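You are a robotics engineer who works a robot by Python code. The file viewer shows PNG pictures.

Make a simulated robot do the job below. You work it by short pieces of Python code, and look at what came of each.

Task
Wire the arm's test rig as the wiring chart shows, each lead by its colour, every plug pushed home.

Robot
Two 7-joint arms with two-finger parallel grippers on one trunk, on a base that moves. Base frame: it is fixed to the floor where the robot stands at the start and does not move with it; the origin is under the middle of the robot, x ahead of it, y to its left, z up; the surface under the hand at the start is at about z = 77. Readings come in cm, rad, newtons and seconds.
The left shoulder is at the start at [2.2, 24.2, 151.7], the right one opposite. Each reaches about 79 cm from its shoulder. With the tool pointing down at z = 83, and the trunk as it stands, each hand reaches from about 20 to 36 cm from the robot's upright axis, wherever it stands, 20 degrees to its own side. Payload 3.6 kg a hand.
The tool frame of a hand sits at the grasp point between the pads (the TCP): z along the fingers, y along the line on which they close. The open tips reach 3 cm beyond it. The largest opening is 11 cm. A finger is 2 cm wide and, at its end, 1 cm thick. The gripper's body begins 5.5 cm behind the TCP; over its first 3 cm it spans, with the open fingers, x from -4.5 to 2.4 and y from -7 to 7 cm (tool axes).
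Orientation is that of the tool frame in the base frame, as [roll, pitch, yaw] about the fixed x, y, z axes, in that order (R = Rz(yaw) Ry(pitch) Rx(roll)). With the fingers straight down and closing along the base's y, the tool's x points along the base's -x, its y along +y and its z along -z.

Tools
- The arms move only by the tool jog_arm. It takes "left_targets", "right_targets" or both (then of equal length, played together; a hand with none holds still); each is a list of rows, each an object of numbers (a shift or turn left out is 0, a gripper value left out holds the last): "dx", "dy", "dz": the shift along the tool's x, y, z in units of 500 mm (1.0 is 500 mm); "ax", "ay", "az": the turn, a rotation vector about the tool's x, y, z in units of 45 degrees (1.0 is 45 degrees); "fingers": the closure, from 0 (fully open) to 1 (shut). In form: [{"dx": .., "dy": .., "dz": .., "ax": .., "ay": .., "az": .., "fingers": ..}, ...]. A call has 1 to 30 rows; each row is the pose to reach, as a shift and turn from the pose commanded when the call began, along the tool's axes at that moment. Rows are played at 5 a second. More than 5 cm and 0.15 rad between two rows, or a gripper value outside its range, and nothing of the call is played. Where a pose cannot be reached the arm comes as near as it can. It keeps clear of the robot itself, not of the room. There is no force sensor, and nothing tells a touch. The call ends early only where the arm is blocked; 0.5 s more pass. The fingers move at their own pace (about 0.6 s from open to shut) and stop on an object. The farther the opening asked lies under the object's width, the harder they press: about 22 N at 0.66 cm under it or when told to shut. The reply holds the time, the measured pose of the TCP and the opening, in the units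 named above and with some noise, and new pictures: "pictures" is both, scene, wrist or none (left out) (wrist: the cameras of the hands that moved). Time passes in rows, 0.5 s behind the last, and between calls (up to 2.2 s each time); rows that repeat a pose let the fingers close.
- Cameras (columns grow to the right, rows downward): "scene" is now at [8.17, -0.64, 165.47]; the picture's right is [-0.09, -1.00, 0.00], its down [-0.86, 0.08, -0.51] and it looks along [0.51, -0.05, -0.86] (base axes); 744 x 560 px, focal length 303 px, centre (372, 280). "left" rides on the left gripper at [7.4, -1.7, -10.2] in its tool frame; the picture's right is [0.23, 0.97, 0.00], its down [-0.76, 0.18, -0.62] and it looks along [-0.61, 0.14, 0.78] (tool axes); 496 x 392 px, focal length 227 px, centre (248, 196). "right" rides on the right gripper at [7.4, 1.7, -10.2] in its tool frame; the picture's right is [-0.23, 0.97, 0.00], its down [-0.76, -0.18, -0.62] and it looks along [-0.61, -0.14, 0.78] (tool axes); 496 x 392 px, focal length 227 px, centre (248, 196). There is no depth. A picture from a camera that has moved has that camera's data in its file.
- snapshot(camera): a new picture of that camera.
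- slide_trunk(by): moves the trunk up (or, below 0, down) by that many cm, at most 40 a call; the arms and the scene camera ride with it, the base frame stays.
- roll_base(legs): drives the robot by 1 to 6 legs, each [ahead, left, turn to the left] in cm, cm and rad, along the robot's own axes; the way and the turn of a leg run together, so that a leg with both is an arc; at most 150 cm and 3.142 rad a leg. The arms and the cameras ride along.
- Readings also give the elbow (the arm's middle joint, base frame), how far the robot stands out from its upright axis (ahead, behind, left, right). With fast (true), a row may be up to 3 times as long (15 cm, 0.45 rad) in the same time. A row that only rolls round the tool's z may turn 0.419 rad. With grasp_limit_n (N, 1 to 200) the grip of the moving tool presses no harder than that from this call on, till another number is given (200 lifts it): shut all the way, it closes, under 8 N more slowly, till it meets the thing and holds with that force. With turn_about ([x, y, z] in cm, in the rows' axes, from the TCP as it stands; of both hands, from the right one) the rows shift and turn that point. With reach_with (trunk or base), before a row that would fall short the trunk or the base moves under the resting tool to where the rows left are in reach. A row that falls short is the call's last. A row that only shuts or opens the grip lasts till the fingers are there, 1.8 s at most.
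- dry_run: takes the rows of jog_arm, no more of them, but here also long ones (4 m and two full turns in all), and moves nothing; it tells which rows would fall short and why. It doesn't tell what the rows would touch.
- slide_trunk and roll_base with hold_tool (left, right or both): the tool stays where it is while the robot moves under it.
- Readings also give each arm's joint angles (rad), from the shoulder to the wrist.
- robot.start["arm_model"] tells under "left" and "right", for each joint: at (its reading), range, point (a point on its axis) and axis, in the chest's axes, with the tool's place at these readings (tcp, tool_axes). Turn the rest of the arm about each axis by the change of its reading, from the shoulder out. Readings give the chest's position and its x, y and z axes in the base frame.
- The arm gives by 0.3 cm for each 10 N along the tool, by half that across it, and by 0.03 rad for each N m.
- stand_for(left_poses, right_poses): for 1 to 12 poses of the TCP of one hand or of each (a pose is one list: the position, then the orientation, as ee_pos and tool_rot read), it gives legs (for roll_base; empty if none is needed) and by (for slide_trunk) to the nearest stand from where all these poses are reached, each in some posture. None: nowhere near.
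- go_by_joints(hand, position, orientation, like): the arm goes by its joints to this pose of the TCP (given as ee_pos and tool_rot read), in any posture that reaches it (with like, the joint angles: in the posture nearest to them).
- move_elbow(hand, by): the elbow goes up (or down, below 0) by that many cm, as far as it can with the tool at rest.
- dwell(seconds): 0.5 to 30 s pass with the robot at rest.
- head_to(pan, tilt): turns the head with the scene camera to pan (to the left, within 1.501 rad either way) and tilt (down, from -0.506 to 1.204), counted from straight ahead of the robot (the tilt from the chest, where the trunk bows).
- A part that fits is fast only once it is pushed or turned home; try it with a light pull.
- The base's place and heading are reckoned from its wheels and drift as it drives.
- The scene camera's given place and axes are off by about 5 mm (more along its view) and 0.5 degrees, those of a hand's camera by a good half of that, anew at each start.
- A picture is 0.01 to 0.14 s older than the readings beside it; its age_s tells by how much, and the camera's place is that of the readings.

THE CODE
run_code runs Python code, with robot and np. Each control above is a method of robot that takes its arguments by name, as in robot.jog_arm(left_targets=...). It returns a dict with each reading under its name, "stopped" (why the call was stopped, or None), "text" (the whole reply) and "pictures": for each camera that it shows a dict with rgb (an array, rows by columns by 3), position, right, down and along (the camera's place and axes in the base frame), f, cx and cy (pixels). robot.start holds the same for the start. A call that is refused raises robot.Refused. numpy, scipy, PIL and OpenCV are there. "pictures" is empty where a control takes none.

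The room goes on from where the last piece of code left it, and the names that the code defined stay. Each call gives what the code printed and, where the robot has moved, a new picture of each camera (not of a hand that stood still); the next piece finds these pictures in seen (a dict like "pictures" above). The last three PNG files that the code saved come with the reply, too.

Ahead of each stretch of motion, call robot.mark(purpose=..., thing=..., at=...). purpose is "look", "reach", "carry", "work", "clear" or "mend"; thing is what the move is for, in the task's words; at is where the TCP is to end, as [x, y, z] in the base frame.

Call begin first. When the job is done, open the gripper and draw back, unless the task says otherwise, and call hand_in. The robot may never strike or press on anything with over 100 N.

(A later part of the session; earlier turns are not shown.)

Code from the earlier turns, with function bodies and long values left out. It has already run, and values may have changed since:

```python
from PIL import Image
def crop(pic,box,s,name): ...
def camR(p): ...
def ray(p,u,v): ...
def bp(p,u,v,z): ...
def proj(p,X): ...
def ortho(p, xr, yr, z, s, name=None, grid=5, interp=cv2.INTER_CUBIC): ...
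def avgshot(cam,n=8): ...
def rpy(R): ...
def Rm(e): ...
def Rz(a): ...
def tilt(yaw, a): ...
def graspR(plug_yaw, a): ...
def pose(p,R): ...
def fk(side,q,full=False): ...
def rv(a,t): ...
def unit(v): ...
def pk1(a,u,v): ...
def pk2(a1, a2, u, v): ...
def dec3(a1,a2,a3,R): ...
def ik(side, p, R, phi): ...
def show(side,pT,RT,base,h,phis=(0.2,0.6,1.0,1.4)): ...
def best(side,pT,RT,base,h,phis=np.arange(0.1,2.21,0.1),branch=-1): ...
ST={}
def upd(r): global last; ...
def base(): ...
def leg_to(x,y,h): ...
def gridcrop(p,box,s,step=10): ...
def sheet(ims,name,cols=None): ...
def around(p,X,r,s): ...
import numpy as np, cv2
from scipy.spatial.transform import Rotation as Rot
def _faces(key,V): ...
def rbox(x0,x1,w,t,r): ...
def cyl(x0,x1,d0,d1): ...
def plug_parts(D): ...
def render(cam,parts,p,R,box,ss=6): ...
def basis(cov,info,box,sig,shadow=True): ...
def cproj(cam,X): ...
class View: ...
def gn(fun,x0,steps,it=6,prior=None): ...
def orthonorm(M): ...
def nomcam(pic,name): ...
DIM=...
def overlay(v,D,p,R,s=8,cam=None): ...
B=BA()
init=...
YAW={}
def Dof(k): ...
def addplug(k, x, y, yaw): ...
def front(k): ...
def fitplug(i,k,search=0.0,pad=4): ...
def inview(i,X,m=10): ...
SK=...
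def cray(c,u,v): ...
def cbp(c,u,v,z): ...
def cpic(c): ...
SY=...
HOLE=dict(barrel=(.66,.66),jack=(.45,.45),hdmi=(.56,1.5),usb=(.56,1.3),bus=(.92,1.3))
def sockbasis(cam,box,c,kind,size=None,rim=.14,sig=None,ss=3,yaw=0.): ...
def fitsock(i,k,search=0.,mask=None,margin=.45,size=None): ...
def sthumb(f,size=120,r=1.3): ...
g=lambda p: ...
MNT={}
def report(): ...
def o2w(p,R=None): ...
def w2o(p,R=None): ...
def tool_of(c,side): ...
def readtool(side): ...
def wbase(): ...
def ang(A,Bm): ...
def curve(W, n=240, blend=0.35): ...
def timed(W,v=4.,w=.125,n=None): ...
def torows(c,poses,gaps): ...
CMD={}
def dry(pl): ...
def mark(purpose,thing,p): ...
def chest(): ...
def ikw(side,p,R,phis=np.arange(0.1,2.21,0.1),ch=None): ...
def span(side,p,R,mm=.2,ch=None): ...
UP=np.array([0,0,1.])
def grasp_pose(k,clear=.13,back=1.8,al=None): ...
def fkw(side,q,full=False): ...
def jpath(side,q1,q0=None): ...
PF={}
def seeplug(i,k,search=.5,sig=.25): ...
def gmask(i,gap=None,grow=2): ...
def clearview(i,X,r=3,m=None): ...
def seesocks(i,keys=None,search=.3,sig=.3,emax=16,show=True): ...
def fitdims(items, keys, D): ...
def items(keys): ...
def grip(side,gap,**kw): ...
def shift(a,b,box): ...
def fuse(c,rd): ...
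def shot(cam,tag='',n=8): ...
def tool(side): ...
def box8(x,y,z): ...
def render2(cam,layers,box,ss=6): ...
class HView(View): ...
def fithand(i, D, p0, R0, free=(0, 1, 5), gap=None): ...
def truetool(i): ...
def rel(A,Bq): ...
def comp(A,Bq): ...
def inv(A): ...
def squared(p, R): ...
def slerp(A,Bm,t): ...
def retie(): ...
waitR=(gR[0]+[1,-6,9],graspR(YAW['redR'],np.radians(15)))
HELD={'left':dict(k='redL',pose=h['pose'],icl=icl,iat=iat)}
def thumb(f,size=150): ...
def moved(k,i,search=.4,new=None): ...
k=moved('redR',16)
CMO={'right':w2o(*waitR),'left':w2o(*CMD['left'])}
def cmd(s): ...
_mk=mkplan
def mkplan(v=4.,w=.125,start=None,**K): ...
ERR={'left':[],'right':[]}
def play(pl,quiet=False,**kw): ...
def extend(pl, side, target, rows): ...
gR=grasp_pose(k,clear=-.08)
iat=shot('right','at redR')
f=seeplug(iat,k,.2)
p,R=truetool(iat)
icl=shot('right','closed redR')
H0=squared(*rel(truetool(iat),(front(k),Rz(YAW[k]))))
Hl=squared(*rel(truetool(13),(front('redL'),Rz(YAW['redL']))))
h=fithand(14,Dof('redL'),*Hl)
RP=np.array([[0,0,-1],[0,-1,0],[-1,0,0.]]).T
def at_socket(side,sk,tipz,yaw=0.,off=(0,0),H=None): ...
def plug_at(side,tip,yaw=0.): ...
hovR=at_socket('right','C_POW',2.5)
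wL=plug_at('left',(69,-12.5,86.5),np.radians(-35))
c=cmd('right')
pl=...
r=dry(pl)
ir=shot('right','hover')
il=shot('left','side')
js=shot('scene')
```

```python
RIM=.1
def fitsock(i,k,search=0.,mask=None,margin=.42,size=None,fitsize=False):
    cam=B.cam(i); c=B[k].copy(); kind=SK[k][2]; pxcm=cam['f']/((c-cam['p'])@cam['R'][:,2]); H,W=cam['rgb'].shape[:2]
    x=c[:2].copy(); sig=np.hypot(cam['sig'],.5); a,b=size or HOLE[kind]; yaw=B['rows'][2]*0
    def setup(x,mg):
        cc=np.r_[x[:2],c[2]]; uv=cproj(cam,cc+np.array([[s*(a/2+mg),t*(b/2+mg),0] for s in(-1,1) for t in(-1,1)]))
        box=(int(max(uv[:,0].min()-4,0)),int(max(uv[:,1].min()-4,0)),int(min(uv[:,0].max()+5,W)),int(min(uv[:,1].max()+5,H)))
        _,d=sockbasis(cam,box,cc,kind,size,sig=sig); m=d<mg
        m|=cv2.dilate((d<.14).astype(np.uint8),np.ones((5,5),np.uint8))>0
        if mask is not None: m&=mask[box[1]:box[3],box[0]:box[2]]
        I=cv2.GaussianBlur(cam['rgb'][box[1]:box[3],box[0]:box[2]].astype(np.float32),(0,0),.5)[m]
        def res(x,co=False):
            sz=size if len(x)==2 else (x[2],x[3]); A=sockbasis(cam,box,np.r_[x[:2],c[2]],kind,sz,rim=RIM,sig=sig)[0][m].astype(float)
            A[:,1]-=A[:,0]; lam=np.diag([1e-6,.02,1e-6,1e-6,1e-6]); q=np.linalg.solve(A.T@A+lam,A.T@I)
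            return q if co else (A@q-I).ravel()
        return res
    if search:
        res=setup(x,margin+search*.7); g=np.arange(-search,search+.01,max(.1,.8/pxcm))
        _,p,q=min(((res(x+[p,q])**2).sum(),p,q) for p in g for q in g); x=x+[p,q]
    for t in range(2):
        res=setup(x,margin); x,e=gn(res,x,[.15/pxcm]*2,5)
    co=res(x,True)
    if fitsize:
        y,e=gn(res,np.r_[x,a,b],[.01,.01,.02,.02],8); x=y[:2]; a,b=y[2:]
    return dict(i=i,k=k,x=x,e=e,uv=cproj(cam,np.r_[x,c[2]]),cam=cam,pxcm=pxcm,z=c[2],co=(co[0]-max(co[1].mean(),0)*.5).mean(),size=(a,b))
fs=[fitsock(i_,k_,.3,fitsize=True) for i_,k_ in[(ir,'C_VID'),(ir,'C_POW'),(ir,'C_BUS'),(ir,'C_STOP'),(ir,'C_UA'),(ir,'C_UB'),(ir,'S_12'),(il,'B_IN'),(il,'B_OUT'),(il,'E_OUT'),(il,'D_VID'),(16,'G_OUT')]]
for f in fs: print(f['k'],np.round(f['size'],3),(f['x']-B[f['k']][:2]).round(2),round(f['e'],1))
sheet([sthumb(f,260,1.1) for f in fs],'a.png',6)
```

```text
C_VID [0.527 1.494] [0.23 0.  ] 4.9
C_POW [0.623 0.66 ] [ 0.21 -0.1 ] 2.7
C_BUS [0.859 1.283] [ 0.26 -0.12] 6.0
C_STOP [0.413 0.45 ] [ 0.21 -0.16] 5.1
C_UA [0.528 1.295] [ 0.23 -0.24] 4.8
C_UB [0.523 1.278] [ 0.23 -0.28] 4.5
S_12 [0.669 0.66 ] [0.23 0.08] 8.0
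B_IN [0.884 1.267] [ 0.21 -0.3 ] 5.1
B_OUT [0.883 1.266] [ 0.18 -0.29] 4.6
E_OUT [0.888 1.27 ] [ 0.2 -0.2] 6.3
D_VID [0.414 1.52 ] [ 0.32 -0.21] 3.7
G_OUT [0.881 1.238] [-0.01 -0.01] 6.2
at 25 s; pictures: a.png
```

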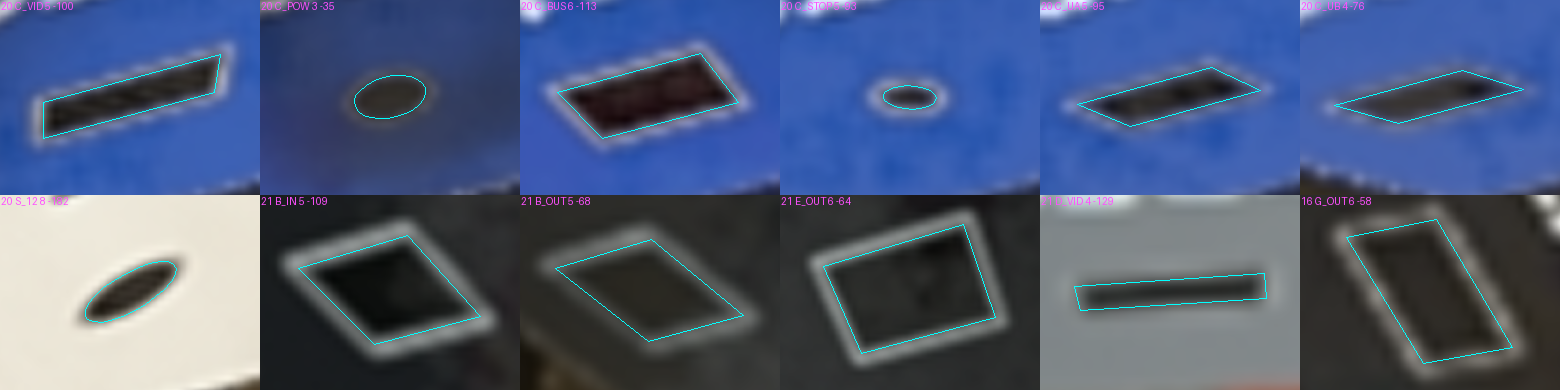

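```python
HOLE=dict(barrel=(.64,.64),jack=(.44,.44),hdmi=(.53,1.5),usb=(.53,1.29),bus=(.88,1.27))
def seesocks(i,keys=None,search=.3,emax=16,skip=(),mask=None):
    m=gmask(i); fs=[]; c=B.cam(i)
    if mask is not None: m=m&mask
    for k in (keys or SY):
        if k in skip or k in PLUGGED: continue
        dist=(B[k]-c['p'])@c['R'][:,2]; r=int(.6*c['f']/max(dist,5))+1
        if not clearview(i,B[k],min(r,5),m): continue
        el=(c['p'][2]-B[k][2])/np.linalg.norm(c['p']-B[k]); small=min(HOLE[SK[k][2]])*el*c['f']/dist
        if small<.9 and c['name']!='scene': continue
        try: f=fitsock(i,k,search,m)
        except Exception as e: continue
        f['ok']=f['e']<emax and f['co']<-12 and f['e']<-f['co']*.2
        if f['ok']: B.obs[(i,k)]=(*f['uv'],.15 if small>3 else .22 if small>1.8 else .3)
        fs.append(f)
    return fs
PLUGGED={}
for (i_,k_) in list(B.obs):
    if k_ in SY: f=fitsock(i_,k_); B.obs[(i_,k_)]=(*f['uv'],B.obs[(i_,k_)][2])
fs=seesocks(ir)+seesocks(il)+seesocks(js,['S_5','S_12','E_IN','E_OUT','B_IN','B_OUT','H_OUT','CAM'])
B.solve(); report(); print(B[('im',ir)],B[('im',il)])
print([(f['i'],f['k'],f['ok'],B.e.get((f['i'],f['k']),np.zeros(2)).round(2).tolist()) for f in fs])
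hr=fithand(ir,Dof(k),*HELD['right']['pose']); hl=fithand(il,Dof('redL'),*HELD['left']['pose']); print(hr['y'],hr['e'],hl['y'],hl['e'])
for H in(HELD['right']['pose'],hr['pose']):
    p,R=comp(truetool(ir),H); tip=p+R[:,0]*.9; print('tip-socket',tip-B['C_POW'],'axis',R[:,0],'in left cam',cproj(B.cam(il),tip),cproj(B.cam(il),p))
u,v=cproj(B.cam(il),p).astype(int); bx=(u-15,v-20,u+15,v+15); im=np.array(gridcrop(B.im[il],bx,16,5))
for V,_ in plug_parts(Dof(k))[2:]: cv2.polylines(im,[cv2.convexHull(np.round((cproj(B.cam(il),V@R.T+p)-bx[:2])*16-.5).astype(np.int32))],True,(0,255,255),1)
sheet([overlay(hr['v'],hr['D'],*hr['pose'],s=8),overlay(hl['v'],hl['D'],*hl['pose'],s=8),Image.fromarray(im)],'a.png')
```

```text
BA obs 243 median px 0.104 bad []
zt [77.059] [0.064]
zb [81.833] [0.059]
rows [75.214 64.874 -0.004] [0.055 0.044 0.001]
fing [0.948 5.605 2.971] [0.015 0.024 0.056]
('cam', 'right') [-0.491  0.043  0.555 -0.001  0.001  0.002  0.   ] [0.029 0.045 0.061 0.002 0.001 0.001 0.002]
('cam', 'left') [ 0.002 -0.093 -0.317 -0.001 -0.002  0.005 -0.   ] [0.028 0.041 0.058 0.001 0.001 0.001 0.001]
('cam', 'scene') [ 0.342 -0.911  0.33  -0.006 -0.003  0.004  0.001] [0.108 0.14  0.155 0.002 0.001 0.001 0.002]
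[ 0.01  -0.022  0.007  0.    -0.     0.   ] [ 0.023 -0.037 -0.047  0.     0.001  0.   ]
[(20, 'S_5', np.True_, [-0.01, 0.03]), (20, 'S_12', np.True_, [-0.0, -0.02]), (20, 'C_VID', np.True_, [0.02, 0.0]), (20, 'C_POW', np.True_, [0.03, -0.01]), (20, 'C_BUS', np.True_, [-0.04, -0.01]), (20, 'C_STOP', np.True_, [-0.01, 0.0]), (20, 'C_UA', np.True_, [0.01, -0.0]), (20, 'C_UB', np.True_, [0.0, -0.01]), (21, 'D_POW', np.True_, [0.01, 0.01]), (21, 'D_VID', np.True_, [0.03, 0.02]), (21, 'S_5', np.True_, [0.02, -0.06]), (21, 'S_12', np.True_, [0.04, 0.04]), (21, 'C_VID', np.True_, [-0.31, -0.11]), (21, 'C_POW', np.True_, [0.16, -0.07]), (21, 'C_BUS', np.True_, [0.07, 0.03]), (21, 'C_UA', np.True_, [-0.1, -0.11]), (21, 'E_OUT', np.True_, [-0.01, 0.0]), (21, 'B_IN', np.True_, [-0.0, -0.02]), (21, 'B_OUT', np.True_, [-0.01, 0.01]), (21, 'H_IN', np.True_, [-0.0, -0.02]), (21, 'H_OUT', np.True_, [-0.01, 0.03]), (21, 'G_IN', np.True_, [0.05, 0.04]), (22, 'S_5', np.True_, [-0.02, 0.11]), (22, 'S_12', np.True_, [0.07, -0.03]), (22, 'E_IN', np.True_, [0.37, -0.08]), (22, 'E_OUT', np.True_, [-0.36, 0.07]), (22, 'B_IN', np.True_, [-0.06, -0.05]), (22, 'B_OUT', np.True_, [0.02, 0.04]), (22, 'H_OUT', np.True_, [0.01, -0.02]), (22, 'CAM', np.True_, [0.02, -0.02])]
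[-0.015 -0.029 -0.028] 6.806572276311645 [-0.007  0.117  0.034] 5.177739528321661
tip-socket [0.06  0.112 2.459] axis [-0.001  0.002 -1.   ] in left cam [162.724 143.722] [161.239 150.494]
tip-socket [0.06  0.166 2.474] axis [-0.001  0.029 -1.   ] in left cam [163.003 143.832] [161.377 150.608]
at 25 s; pictures: a.png
```

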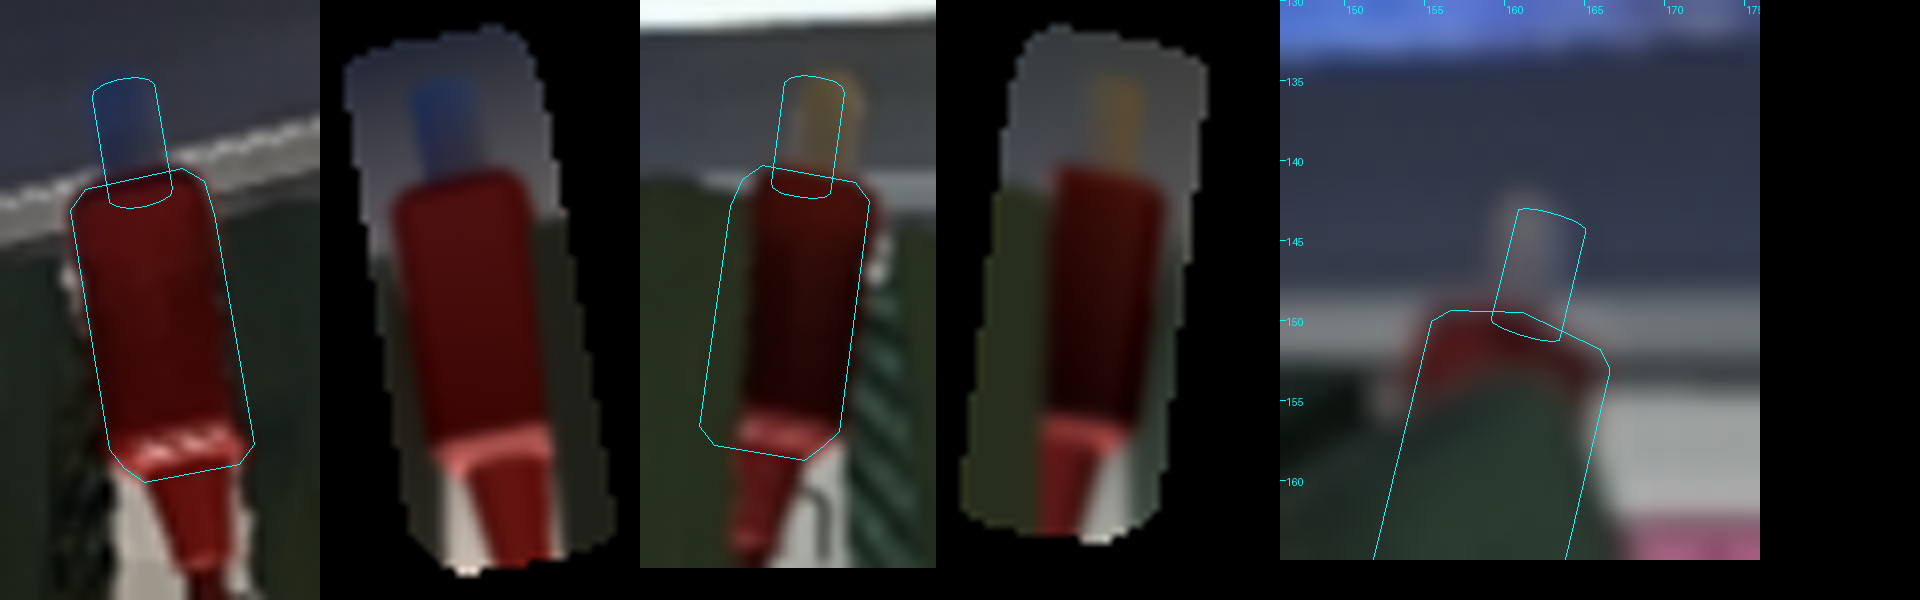

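```python
def refit(side,verbose=True):
    h=HELD[side]; k=h['k']; T=truetool(h['iat']); H0=squared(*rel(T,(front(k),Rz(YAW[k]))))
    dz=(T[0]+T[1]@[-B['fing'][0],0,B['fing'][2]])[2]-B['zt'][0]
    H0=(H0[0]+H0[1][:,2]*h.get('dd',0.),H0[1])
    f=fithand(h['icl'],Dof(k),*H0); h['pose']=f['pose']; h['fit']=f
    if verbose: print(side,k,'tip clearance at grasp',dz.round(3),'H',f['pose'][0].round(3),'fit',f['y'].round(3),'depth',(f['pose'][0]@f['pose'][1][:,2]).round(3),'axial',(f['pose'][0]@f['pose'][1][:,0]).round(3))
refit('left'); refit('right')
def drawplug(i,side,ti,s=14,r=16,up=0.2):
    D=Dof(HELD[side]['k']); T=truetool(ti); p,R=comp(T,HELD[side]['pose']); c=B.cam(i)
    u,v=cproj(c,p+R[:,0]*up).astype(int); bx=(u-r,v-r,u+r,v+r); rgb=c['rgb']; sub=rgb[max(bx[1],0):bx[3],max(bx[0],0):bx[2]]
    gain=min(230/max(np.percentile(sub,97),1),2.5); im=np.array(gridcrop(np.clip(255*(rgb*gain/255.)**.8,0,255).astype(np.uint8),bx,s,5))
    pl_=lambda X,col:cv2.polylines(im,[cv2.convexHull(np.round((cproj(c,X)-bx[:2])*s-.5).astype(np.int32))],True,col,1)
    for V,_ in plug_parts(D)[2:]: pl_(V@R.T+p,(0,255,255))
    fx,_,fz=B['fing']; g=D['W']/2
    for sg in(1,-1): pl_(box8((-fx,fx),sorted((sg*g,sg*(g+.3))),(-3,fz))[0]@T[1].T+T[0],(255,255,0))
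    return Image.fromarray(im)
def offset(side,sk,i):
    p,R=comp(truetool(i),HELD[side]['pose']); return p+R[:,0]*Dof(HELD[side]['k'])['nl']-B[sk],R
o,R=offset('right','C_POW',ir); print(o,R[:,0])
sheet([drawplug(il,'right',ir,20,14),drawplug(ir,'right',ir,10,28,-.5),drawplug(il,'left',il,10,28,-.5)],'a.png')
```

```text
left redL tip clearance at grasp -0.095 H [0.71  0.02  3.715] fit [ 0.053 -0.02  -0.006] depth -2.131 axial 3.125
right redR2 tip clearance at grasp -0.048 H [ 0.859 -0.004  3.944] fit [0.064 0.004 0.019] depth -2.176 axial 3.399
[-0.034  0.125  2.493] [-0.     0.004 -1.   ]
at 25 s; pictures: a.png
```

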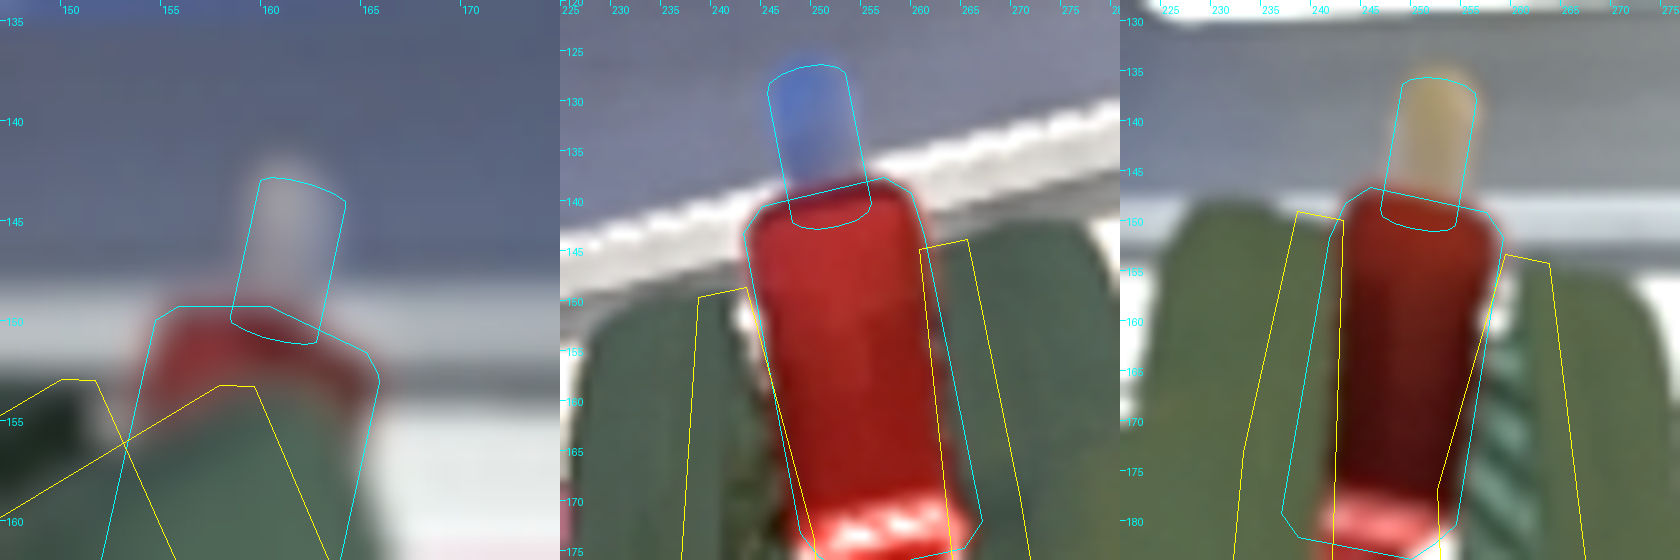

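```python
DIM['barrel']['nl']=.95
def nudge(side,steps,dR=None,quiet=False,gap=None,**kw):
    # steps: shifts (world) from the commanded pose, one row each; dR turns about the plug's tip
    c=cmd(side); poses=[]
    for d in steps:
        p,R=c
        if dR is not None:
            H=HELD[side]['pose']; t=comp(c,H)[0]; Q=Rot.from_rotvec(dR).as_matrix(); p=t+Q@(p-t); R=Q@R
        poses.append((p+np.array(d,float),R))
    return play({side:dict(c=c,poses=poses,gaps=gap if isinstance(gap,list) else [gap]*len(poses))},quiet,**kw)
def look(side,sk,other=True,skip=None):
    i=shot(side,sk); fs=seesocks(i,search=.2,skip=(sk,) if skip is None else skip); B.solve(it=3,cov=False,verbose=False)
    o,R=offset(side,sk,i); ok=[f for f in fs if f['ok']]
    print(i,'tip-socket',o.round(3),'axis',R[:,0].round(3),'yaw',np.arctan2(-R[1,2],-R[0,2]).round(3),'n',len(ok),'res',np.round([np.linalg.norm(B.e[(i,f['k'])]) for f in ok],2),'cmd-true',(cmd(side)[0]-truetool(i)[0]).round(3))
    return i,o,R
mark('work','red lead into CONTROLLER POWER',at_socket('right','C_POW',-.95)[0])
d=np.array([.06,-.125,-2.15]); nudge('right',[d*[.7,.7,.4],d*[1,1,.85],d])
i,o,R=look('right','C_POW'); il2=shot('left','side'); seesocks(il2,skip=('C_POW',)); B.solve(it=3)
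sheet([drawplug(il2,'right',i,20,14),drawplug(i,'right',i,12,24,.2)],'a.png')
```

```text
right at [ 73.09 -28.52  86.57] err [0.05 0.12 0.17] [0.002 0.001 0.004] gap 1.09 q [ 0.95  0.2  -1.43  1.09  0.45 -1.04  1.61] elb [ 41. -49. 110.] t 26.6
23 tip-socket [0.011 0.072 0.236] axis [-0.001  0.003 -1.   ] yaw 0.003 n 6 res [0.01 0.02 0.03 0.04 0.13 0.11] cmd-true [ 0.002 -0.117 -0.066]
BA obs 262 median px 0.102 bad []
at 27 s; pictures: scene, right, a.png
```

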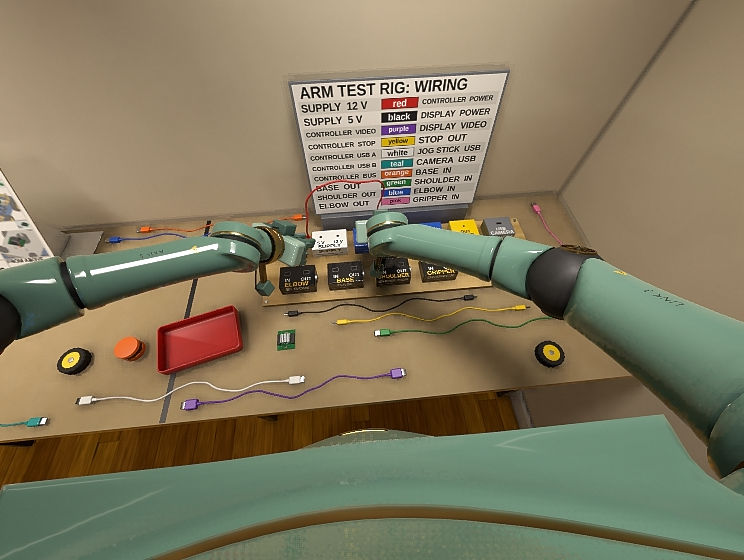

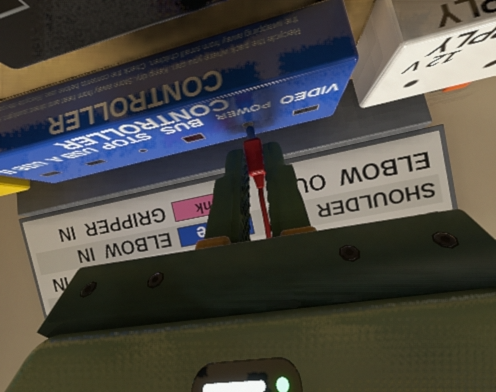

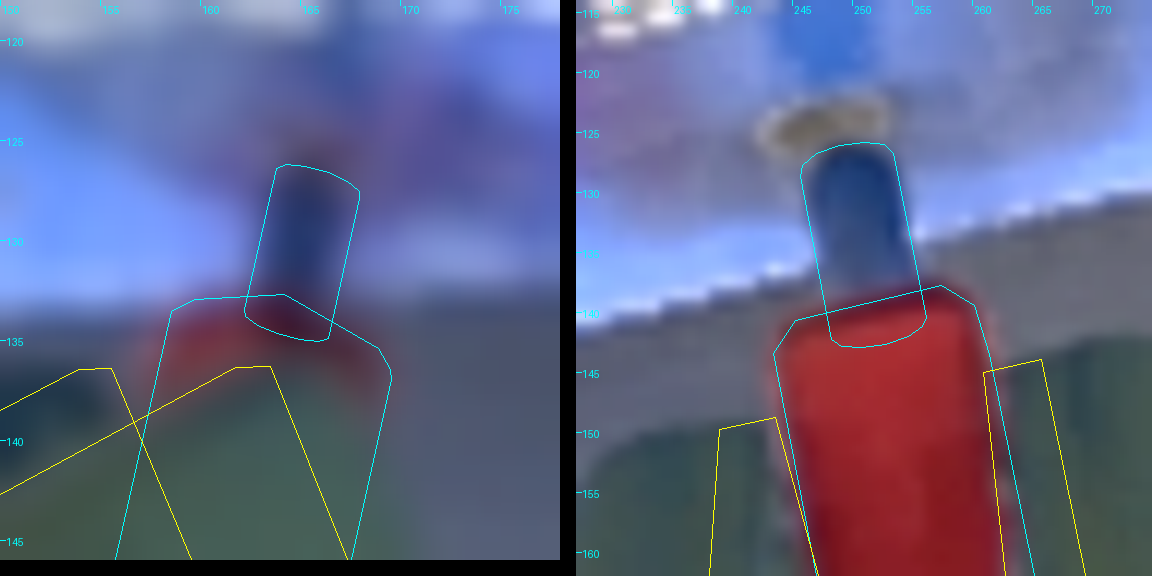

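```python
d=np.array([.015,-.08,0]); nudge('right',[d,d+[0,0,-.2],d+[0,0,-.42],d+[0,0,-.6]])
i,o,R=look('right','C_POW')
sheet([drawplug(i,'right',i,12,24,.2)],'a.png')
```

```text
right at [ 73.08 -28.65  86.05] err [0.01 0.07 0.25] [ 0.002 -0.003  0.003] gap 1.09 q [ 0.94  0.19 -1.43  1.08  0.43 -1.02  1.62] elb [ 41. -49. 110.] t 27.7
25 tip-socket [ 0.071 -0.041 -0.161] axis [ 0.003  0.005 -1.   ] yaw 0.003 n 6 res [0.05 0.05 0.03 0.05 0.02 0.11] cmd-true [-0.02  -0.073 -0.264]
at 28 s; pictures: scene, right, a.png
```

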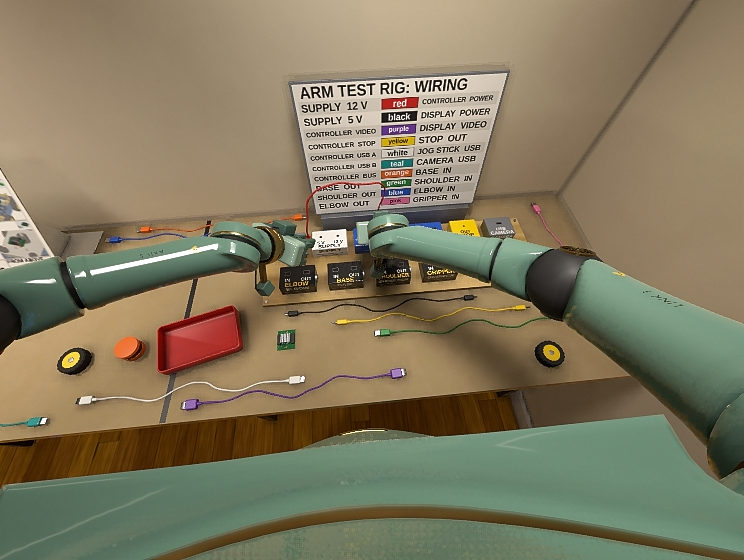

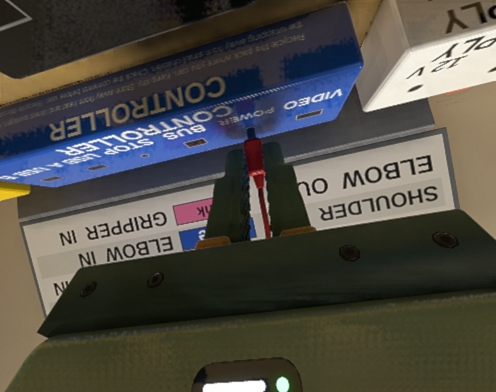

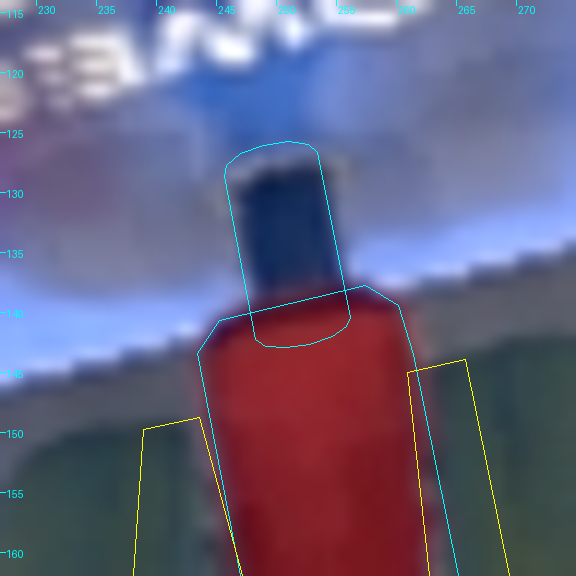

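```python
d=np.array([-.04,.03,0]); nudge('right',[d+[0,0,-.15],d+[0,0,-.3],d+[0,0,-.42]])
i,o,R=look('right','C_POW')
sheet([drawplug(i,'right',i,12,24,.2)],'a.png')
```

```text
right at [ 73.08 -28.67  85.91] err [0.06 0.02 0.53] [ 0.001 -0.007  0.003] gap 1.09 q [ 0.94  0.19 -1.43  1.06  0.42 -1.01  1.62] elb [ 41. -49. 110.] t 28.5
26 tip-socket [ 0.08  -0.038 -0.395] axis [ 0.007  0.003 -1.   ] yaw 0.004 n 6 res [0.02 0.03 0.04 0.07 0.06 0.05] cmd-true [-0.047 -0.047 -0.454]
at 29 s; pictures: scene, a.png
```

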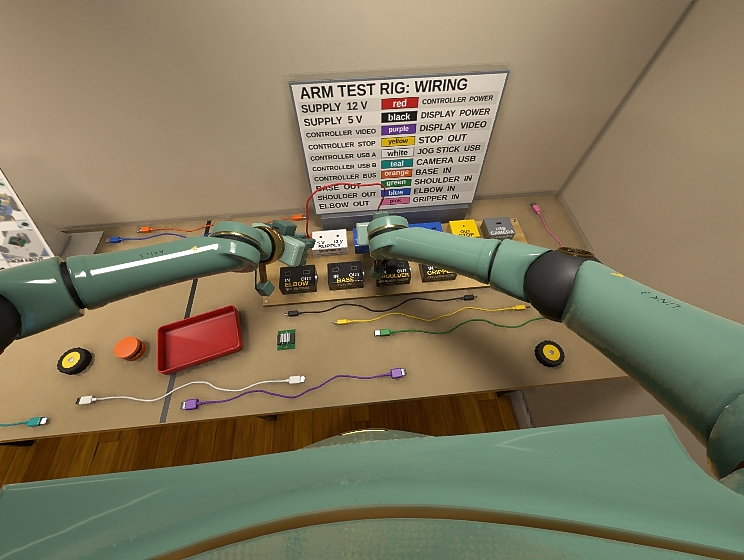

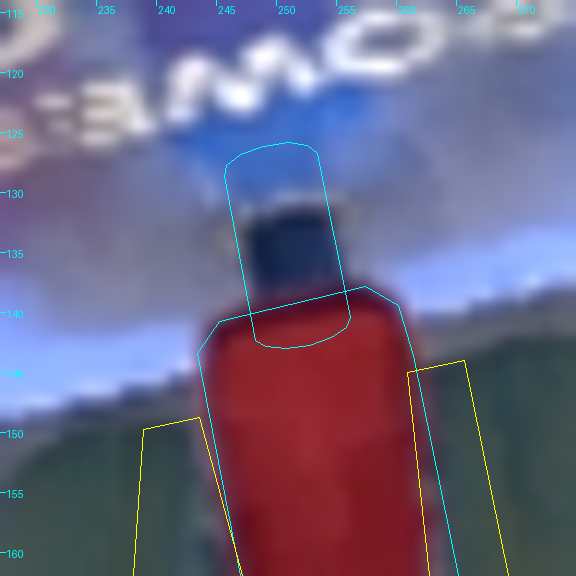

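```python
nudge('right',[[.1,.03,-.2],[.15,.03,-.45],[.18,.03,-.7]])
i,o,R=look('right','C_POW')
sheet([drawplug(i,'right',i,12,24,-.3)],'a.png')
```

```text
right at [ 73.02 -28.58  85.22] err [-0.18  0.09  0.54] [-0.003 -0.011  0.003] gap 1.09 q [ 0.94  0.17 -1.43  1.02  0.4  -0.99  1.62] elb [ 41. -48. 110.] t 29.4
27 tip-socket [ 0.077 -0.019 -0.914] axis [ 0.012 -0.002 -1.   ] yaw 0.003 n 6 res [0.03 0.03 0.08 0.04 0.08 0.04] cmd-true [ 0.153 -0.063 -0.613]
at 29 s; pictures: scene, right, a.png
```

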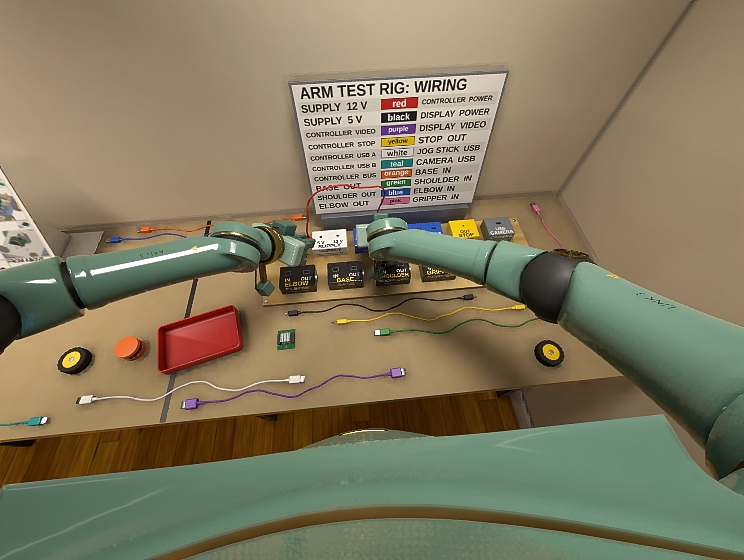

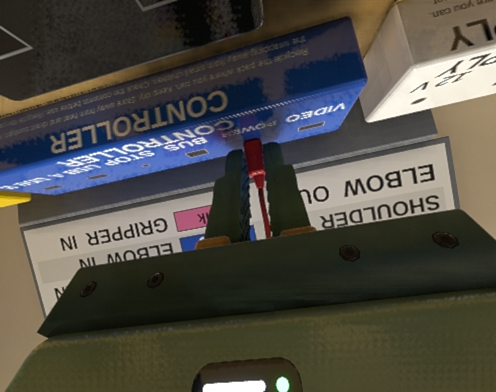

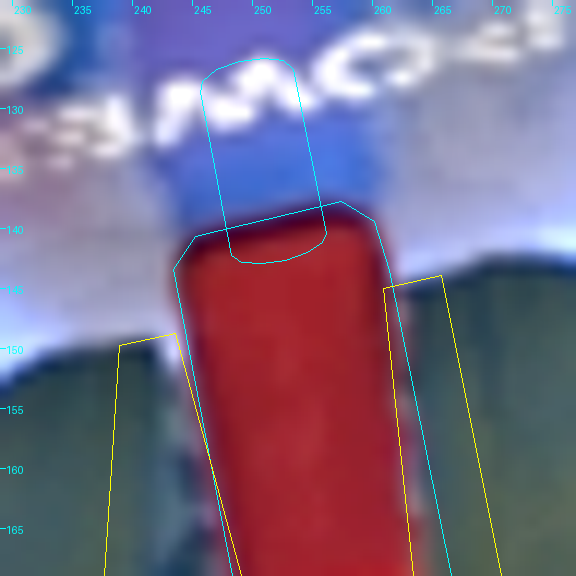

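```python
nudge('right',[[.06,0,-.22]])
i,o,R=look('right','C_POW'); ihome=i
dv=truetool(i)[0]-cmd('right')[0]; print(dv)
# neutral command = where the hand is now, less the free-air offset; then 1.5 mm up
n=np.array([dv[0]+.02,0,dv[2]-.07])
nudge('right',[n*.6,n,n+[-.04,0,.16]])
i,o,R=look('right','C_POW')
il2=shot('left','side')
sheet([drawplug(il2,'right',i,20,14),drawplug(i,'right',i,12,24,-.3)],'a.png')
```

```text
right at [ 73.05 -28.6   85.24] err [-0.21  0.06  0.78] [-0.004 -0.015  0.003] gap 1.09 q [ 0.93  0.17 -1.43  1.02  0.39 -0.99  1.62] elb [ 41. -48. 110.] t 29.8
28 tip-socket [ 0.078 -0.013 -0.917] axis [ 0.015 -0.002 -1.   ] yaw 0.003 n 6 res [0.02 0.01 0.03 0.03 0.05 0.06] cmd-true [ 0.223 -0.07  -0.817]
[-0.223  0.07   0.817]
right at [ 73.15 -28.59  85.27] err [ 0.13  0.07 -0.1 ] [ 0.    -0.001  0.004] gap 1.09 q [ 0.93  0.18 -1.42  1.04  0.41 -1.01  1.61] elb [ 42. -49. 109.] t 30.6
29 tip-socket [ 0.067 -0.008 -0.914] axis [ 0.001  0.001 -1.   ] yaw 0.004 n 6 res [0.05 0.02 0.05 0.01 0.09 0.1 ] cmd-true [-0.076 -0.058  0.059]
at 31 s; pictures: scene, a.png
```

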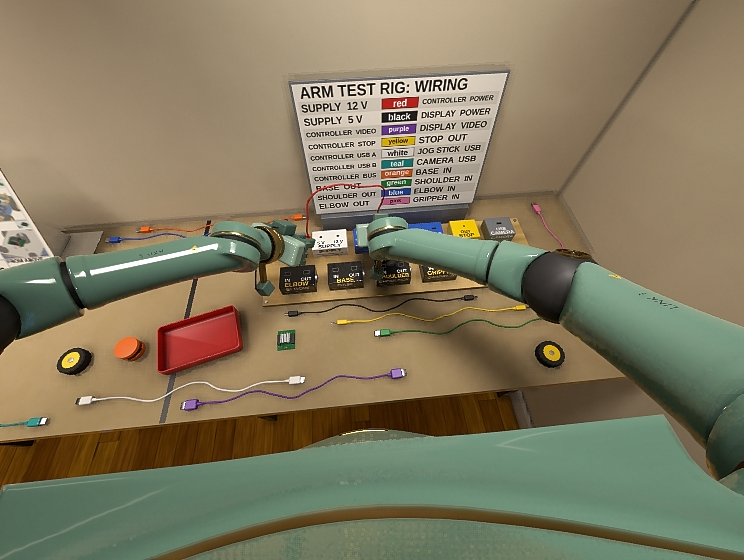

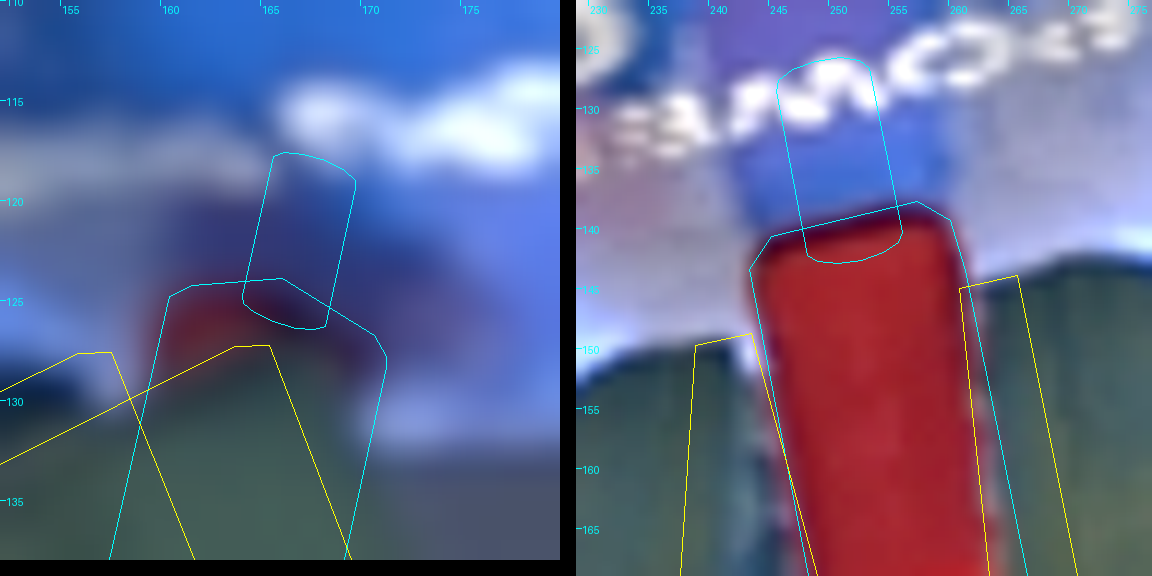

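```python
PLUGGED['C_POW']='red'
BIAS={'right':np.array([.07,-.015]),'left':np.array([.05,0.])}
def release(side,extra=1.3):
    c=cmd(side); g=Dof(HELD[side]['k'])['W']+extra
    play({side:dict(c=c,poses=[(c[0]-[0,0,.1],c[1])]*2,gaps=[g]*2)},True); print('gap',ST[side+'_finger_gap'])
def hand_at(tip,yaw):
    return comp((np.array(tip,float)+UP,Rz(yaw)@RP),inv((np.array([.8,0,3.9]),HELD['right']['pose'][1] if 'right' in HELD else HELD['left']['pose'][1])))
wR=hand_at((68.5,-37.5,86.5),np.radians(35))
mark('clear','red lead in CONTROLLER POWER',wR[0]); release('right')
c=cmd('right'); refit('left'); hovL=at_socket('left','S_12',1.2,off=BIAS['left'])
pl=mkplan(right=[(c[0]-4.5*c[1][:,2],c[1]),wR],left=[(hovL[0]+[-1,.8,2],slerp(cmd('left')[1],hovL[1],.85)),hovL],dl=4,v=3.)
r=dry(pl); assert 'every row' in r['text']
mark('carry','red lead to SUPPLY 12 V',hovL[0]); play(pl)
i,o,R=look('left','S_12',skip=()); ir=shot('right','side'); fs=seesocks(ir); B.solve(it=3); refit('left'); print(offset('left','S_12',i)[0])
sheet([drawplug(ir,'left',i,20,14),drawplug(i,'left',i,10,28,.2)],'a.png')
```

```text
gap 2.39
left redL tip clearance at grasp -0.128 H [0.727 0.015 3.683] fit [ 0.055 -0.015 -0.004] depth -2.097 axial 3.114
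12 rows: every row is in reach
left at [ 73.25 -18.19  87.34] err [0.05 0.26 0.2 ] [-0.002 -0.003  0.006] gap 1.1 q [ 0.93  0.1  -1.36  1.03  0.42 -1.12  1.61] elb [ 42.   3. 110.] t 34.5
right at [ 66.87 -38.75  90.98] err [0.12 0.06 0.15] [-0.001 -0.002 -0.002] gap 2.39 q [ 1.17  0.77 -1.73  1.6   0.74 -0.48  0.91] elb [ 39. -65. 118.] t 34.5
31 tip-socket [0.018 0.31  1.398] axis [ 0.003 -0.001 -1.   ] yaw 0.006 n 6 res [0.02 0.04 0.05 0.03 0.04 0.03] cmd-true [ 0.026 -0.299 -0.191]
BA obs 310 median px 0.088 bad []
left redL tip clearance at grasp -0.116 H [0.722 0.024 3.705] fit [ 0.058 -0.024 -0.006] depth -2.116 axial 3.126
[0.023 0.32  1.394]
at 35 s; pictures: scene, right, left, a.png
```

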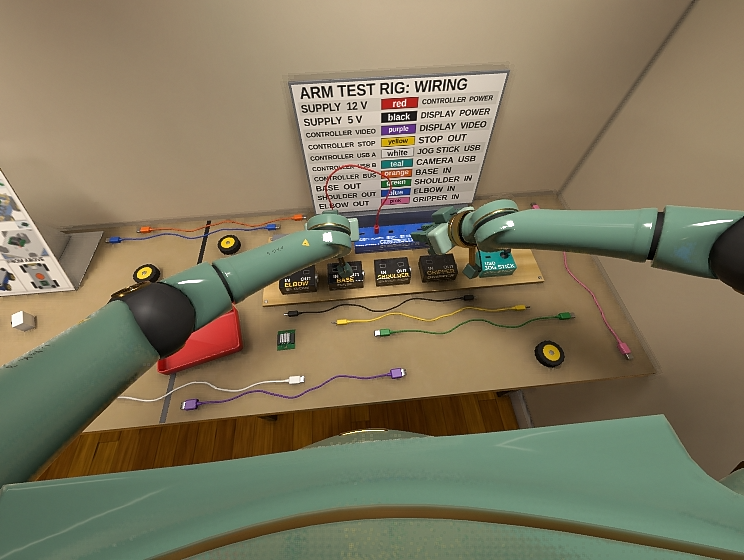

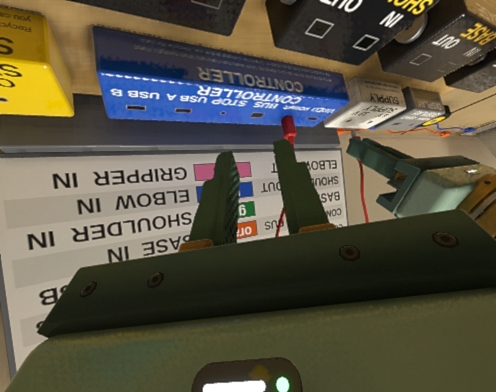

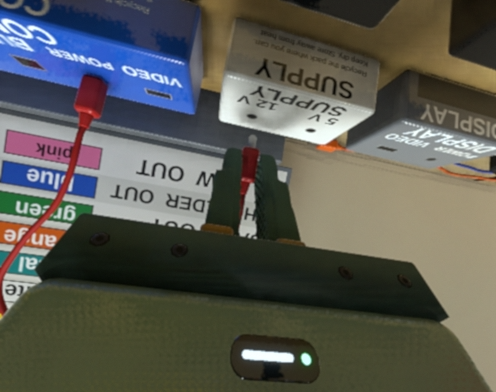

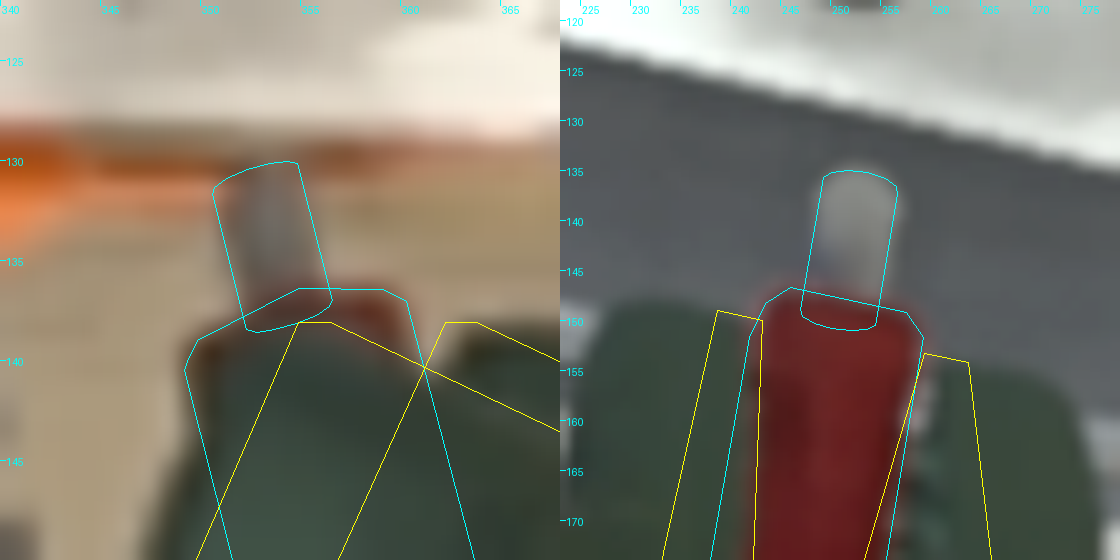

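```python
def rebase(side,dp,dr=(0,0,0)):
    p,R=cmd(side); CMO[side]=w2o(p+np.array(dp),Rot.from_rotvec(dr).as_matrix()@R)
rebase('left',[0,.2,.13],[0,0,.003]); BIAS['left']=np.array([.03,-.01])
mark('work','red lead into SUPPLY 12 V',at_socket('left','S_12',-.95)[0])
o=offset('left','S_12',i)[0]; d=np.r_[BIAS['left']-o[:2],.3-o[2]]; nudge('left',[d*[1,1,.5],d])
i,o,R=look('left','S_12')
```

```text
left at [ 73.26 -18.53  86.19] err [0.06 0.05 0.02] [-0.    -0.003  0.002] gap 1.1 q [ 0.92  0.07 -1.37  0.97  0.39 -1.08  1.61] elb [ 42.   2. 110.] t 35.3
33 tip-socket [ 0.054 -0.009  0.271] axis [ 0.002  0.002 -1.   ] yaw 0.005 n 5 res [0.07 0.04 0.02 0.08 0.05] cmd-true [-0.011 -0.092 -0.027]
at 35 s; pictures: scene, left
```

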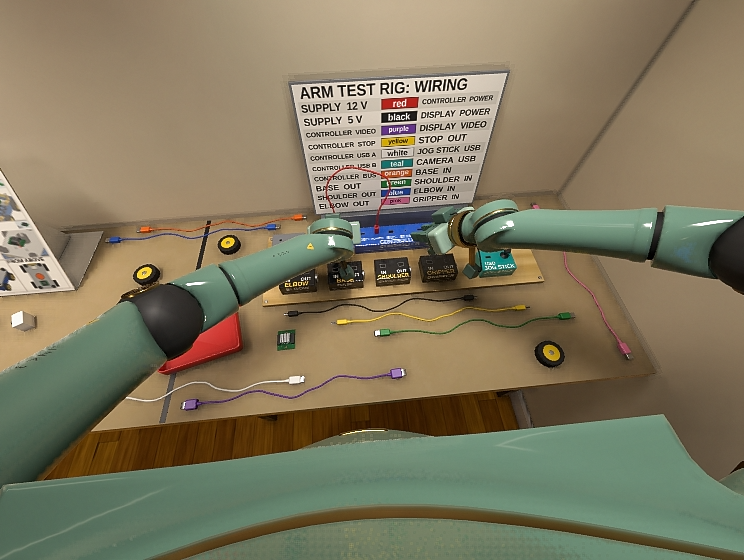

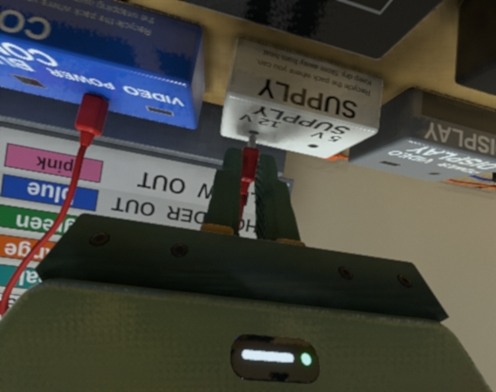

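```python
def enter(side,sk,o,depth=.55,off=(0,0)):
    d=np.r_[BIAS[side]+off-o[:2],0]; tot=o[2]+depth; n=max(3,int(np.ceil(tot/.3))); steps=[]
    for t in np.arange(1,n+1)/n:
        dz=tot*t; steps.append(d+[.16*max(dz-o[2]-.1,0),0,-dz])
    if np.abs(d).max()>.1: steps=[d]+steps
    nudge(side,steps,quiet=True); return look(side,sk)
def home(side,sk,i,o,press=.72):
    nl=Dof(HELD[side]['k'])['nl']; dv=truetool(i)[0]-cmd(side)[0]; go=nl-.03+o[2]+press-(dv[2]-FREE[side][2])
    dx=.28*press+(dv[0]-FREE[side][0]); n=max(2,int(np.ceil(go/.3)))
    nudge(side,[[dx*min(1,1.5*t),0,-go*t] for t in np.arange(1,n+1)/n],quiet=True); return look(side,sk)
def pull(side,sk,i,up=.14):
    n=truetool(i)[0]-cmd(side)[0]-FREE[side]; n[1]=0; n[0]+=.02
    nudge(side,[n*.6,n+[-.04,0,up]],quiet=True); return look(side,sk)
FREE={'left':truetool(i)[0]-cmd('left')[0]}
i,o,R=enter('left','S_12',o)
if o[2]<-.15:
    i,o,R=home('left','S_12',i,o); ih=i
    if o[2]<-.85: i,o,R=pull('left','S_12',i)
sheet([drawplug(i,'left',i,10,28,-.3)],'a.png')
```

```text
34 tip-socket [ 0.079 -0.005 -0.343] axis [ 0.003  0.006 -1.   ] yaw 0.006 n 5 res [0.08 0.08 0.07 0.08 0.05] cmd-true [ 0.002 -0.072 -0.236]
35 tip-socket [ 0.079 -0.005 -0.874] axis [ 0.013  0.006 -1.   ] yaw 0.01 n 6 res [0.13 0.15 0.09 0.06 0.04 0.05] cmd-true [ 0.239 -0.066 -0.768]
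36 tip-socket [ 0.063  0.002 -0.87 ] axis [ 0.004  0.003 -1.   ] yaw 0.007 n 6 res [0.17 0.12 0.04 0.11 0.04 0.02] cmd-true [-0.05  -0.089  0.091]
at 38 s; pictures: scene, left, a.png
```

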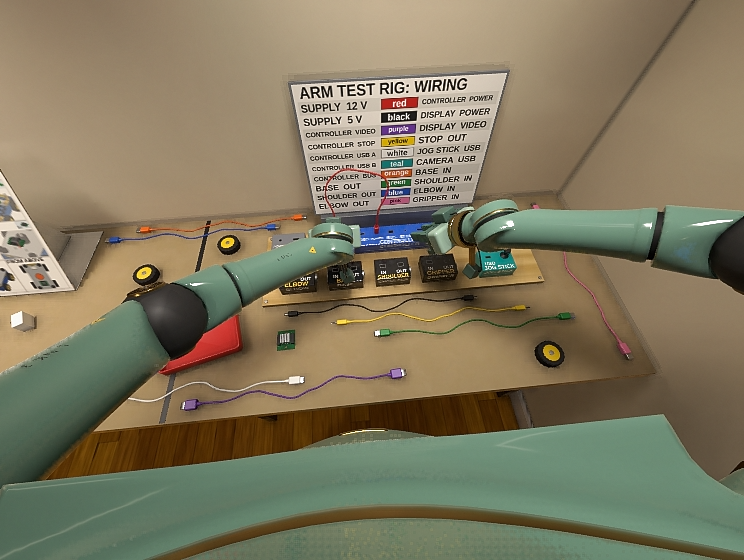

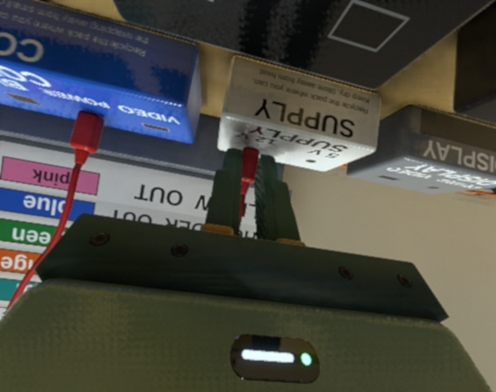

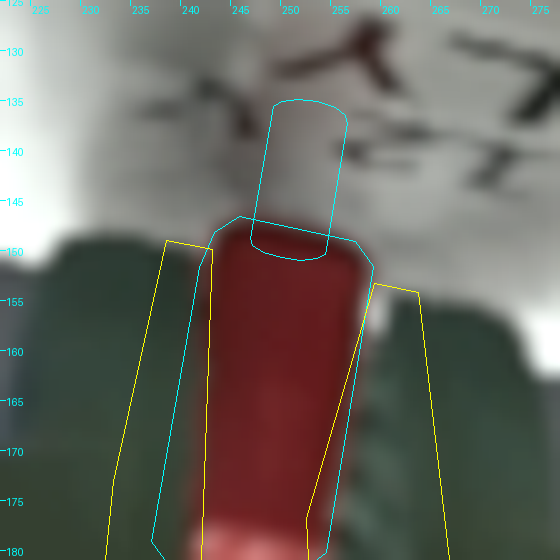

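```python
PLUGGED['S_12']='red'; BIAS['left']=np.array([.065,0.])
def wire(i,T,boxes,bx,s,gamma=.7):
    c=B.cam(i); im=np.array(gridcrop(np.clip(255*(c['rgb']/255.)**gamma,0,255).astype(np.uint8),bx,s,20))
    for (x,y,z),col in boxes:
        V=box8(x,y,z)[0]; uv=(cproj(c,V@T[1].T+T[0])-bx[:2])*s
        for a in range(8):
            for b in range(a):
                if np.sum(V[a]!=V[b])==1: cv2.line(im,tuple(map(int,uv[a])),tuple(map(int,uv[b])),col,1)
    return Image.fromarray(im)
bxs=[(((-4.5,2.4),(-7,7),(-8.5,-5.5)),(255,0,255)),(((-1,1),(-.5,.5),(-5,3)),(0,255,255)),(((7.3,7.5),(-1.8,-1.6),(-10.3,-10.1)),(255,255,0))]
TL=lambda j:comp((np.array([0,0,0.]),np.eye(3)),truetool(j))
sheet([wire(32,truetool(31),bxs,(330,110,496,260),4.5),wire(12,truetool(11),bxs,(230,290,350,400),6),wire(17,truetool(16),bxs,(450,240,590,370),5),wire(6,truetool(7),bxs,(255,225,385,345),5.5)],'a.png',2)
```

```text
at 38 s; pictures: a.png
```

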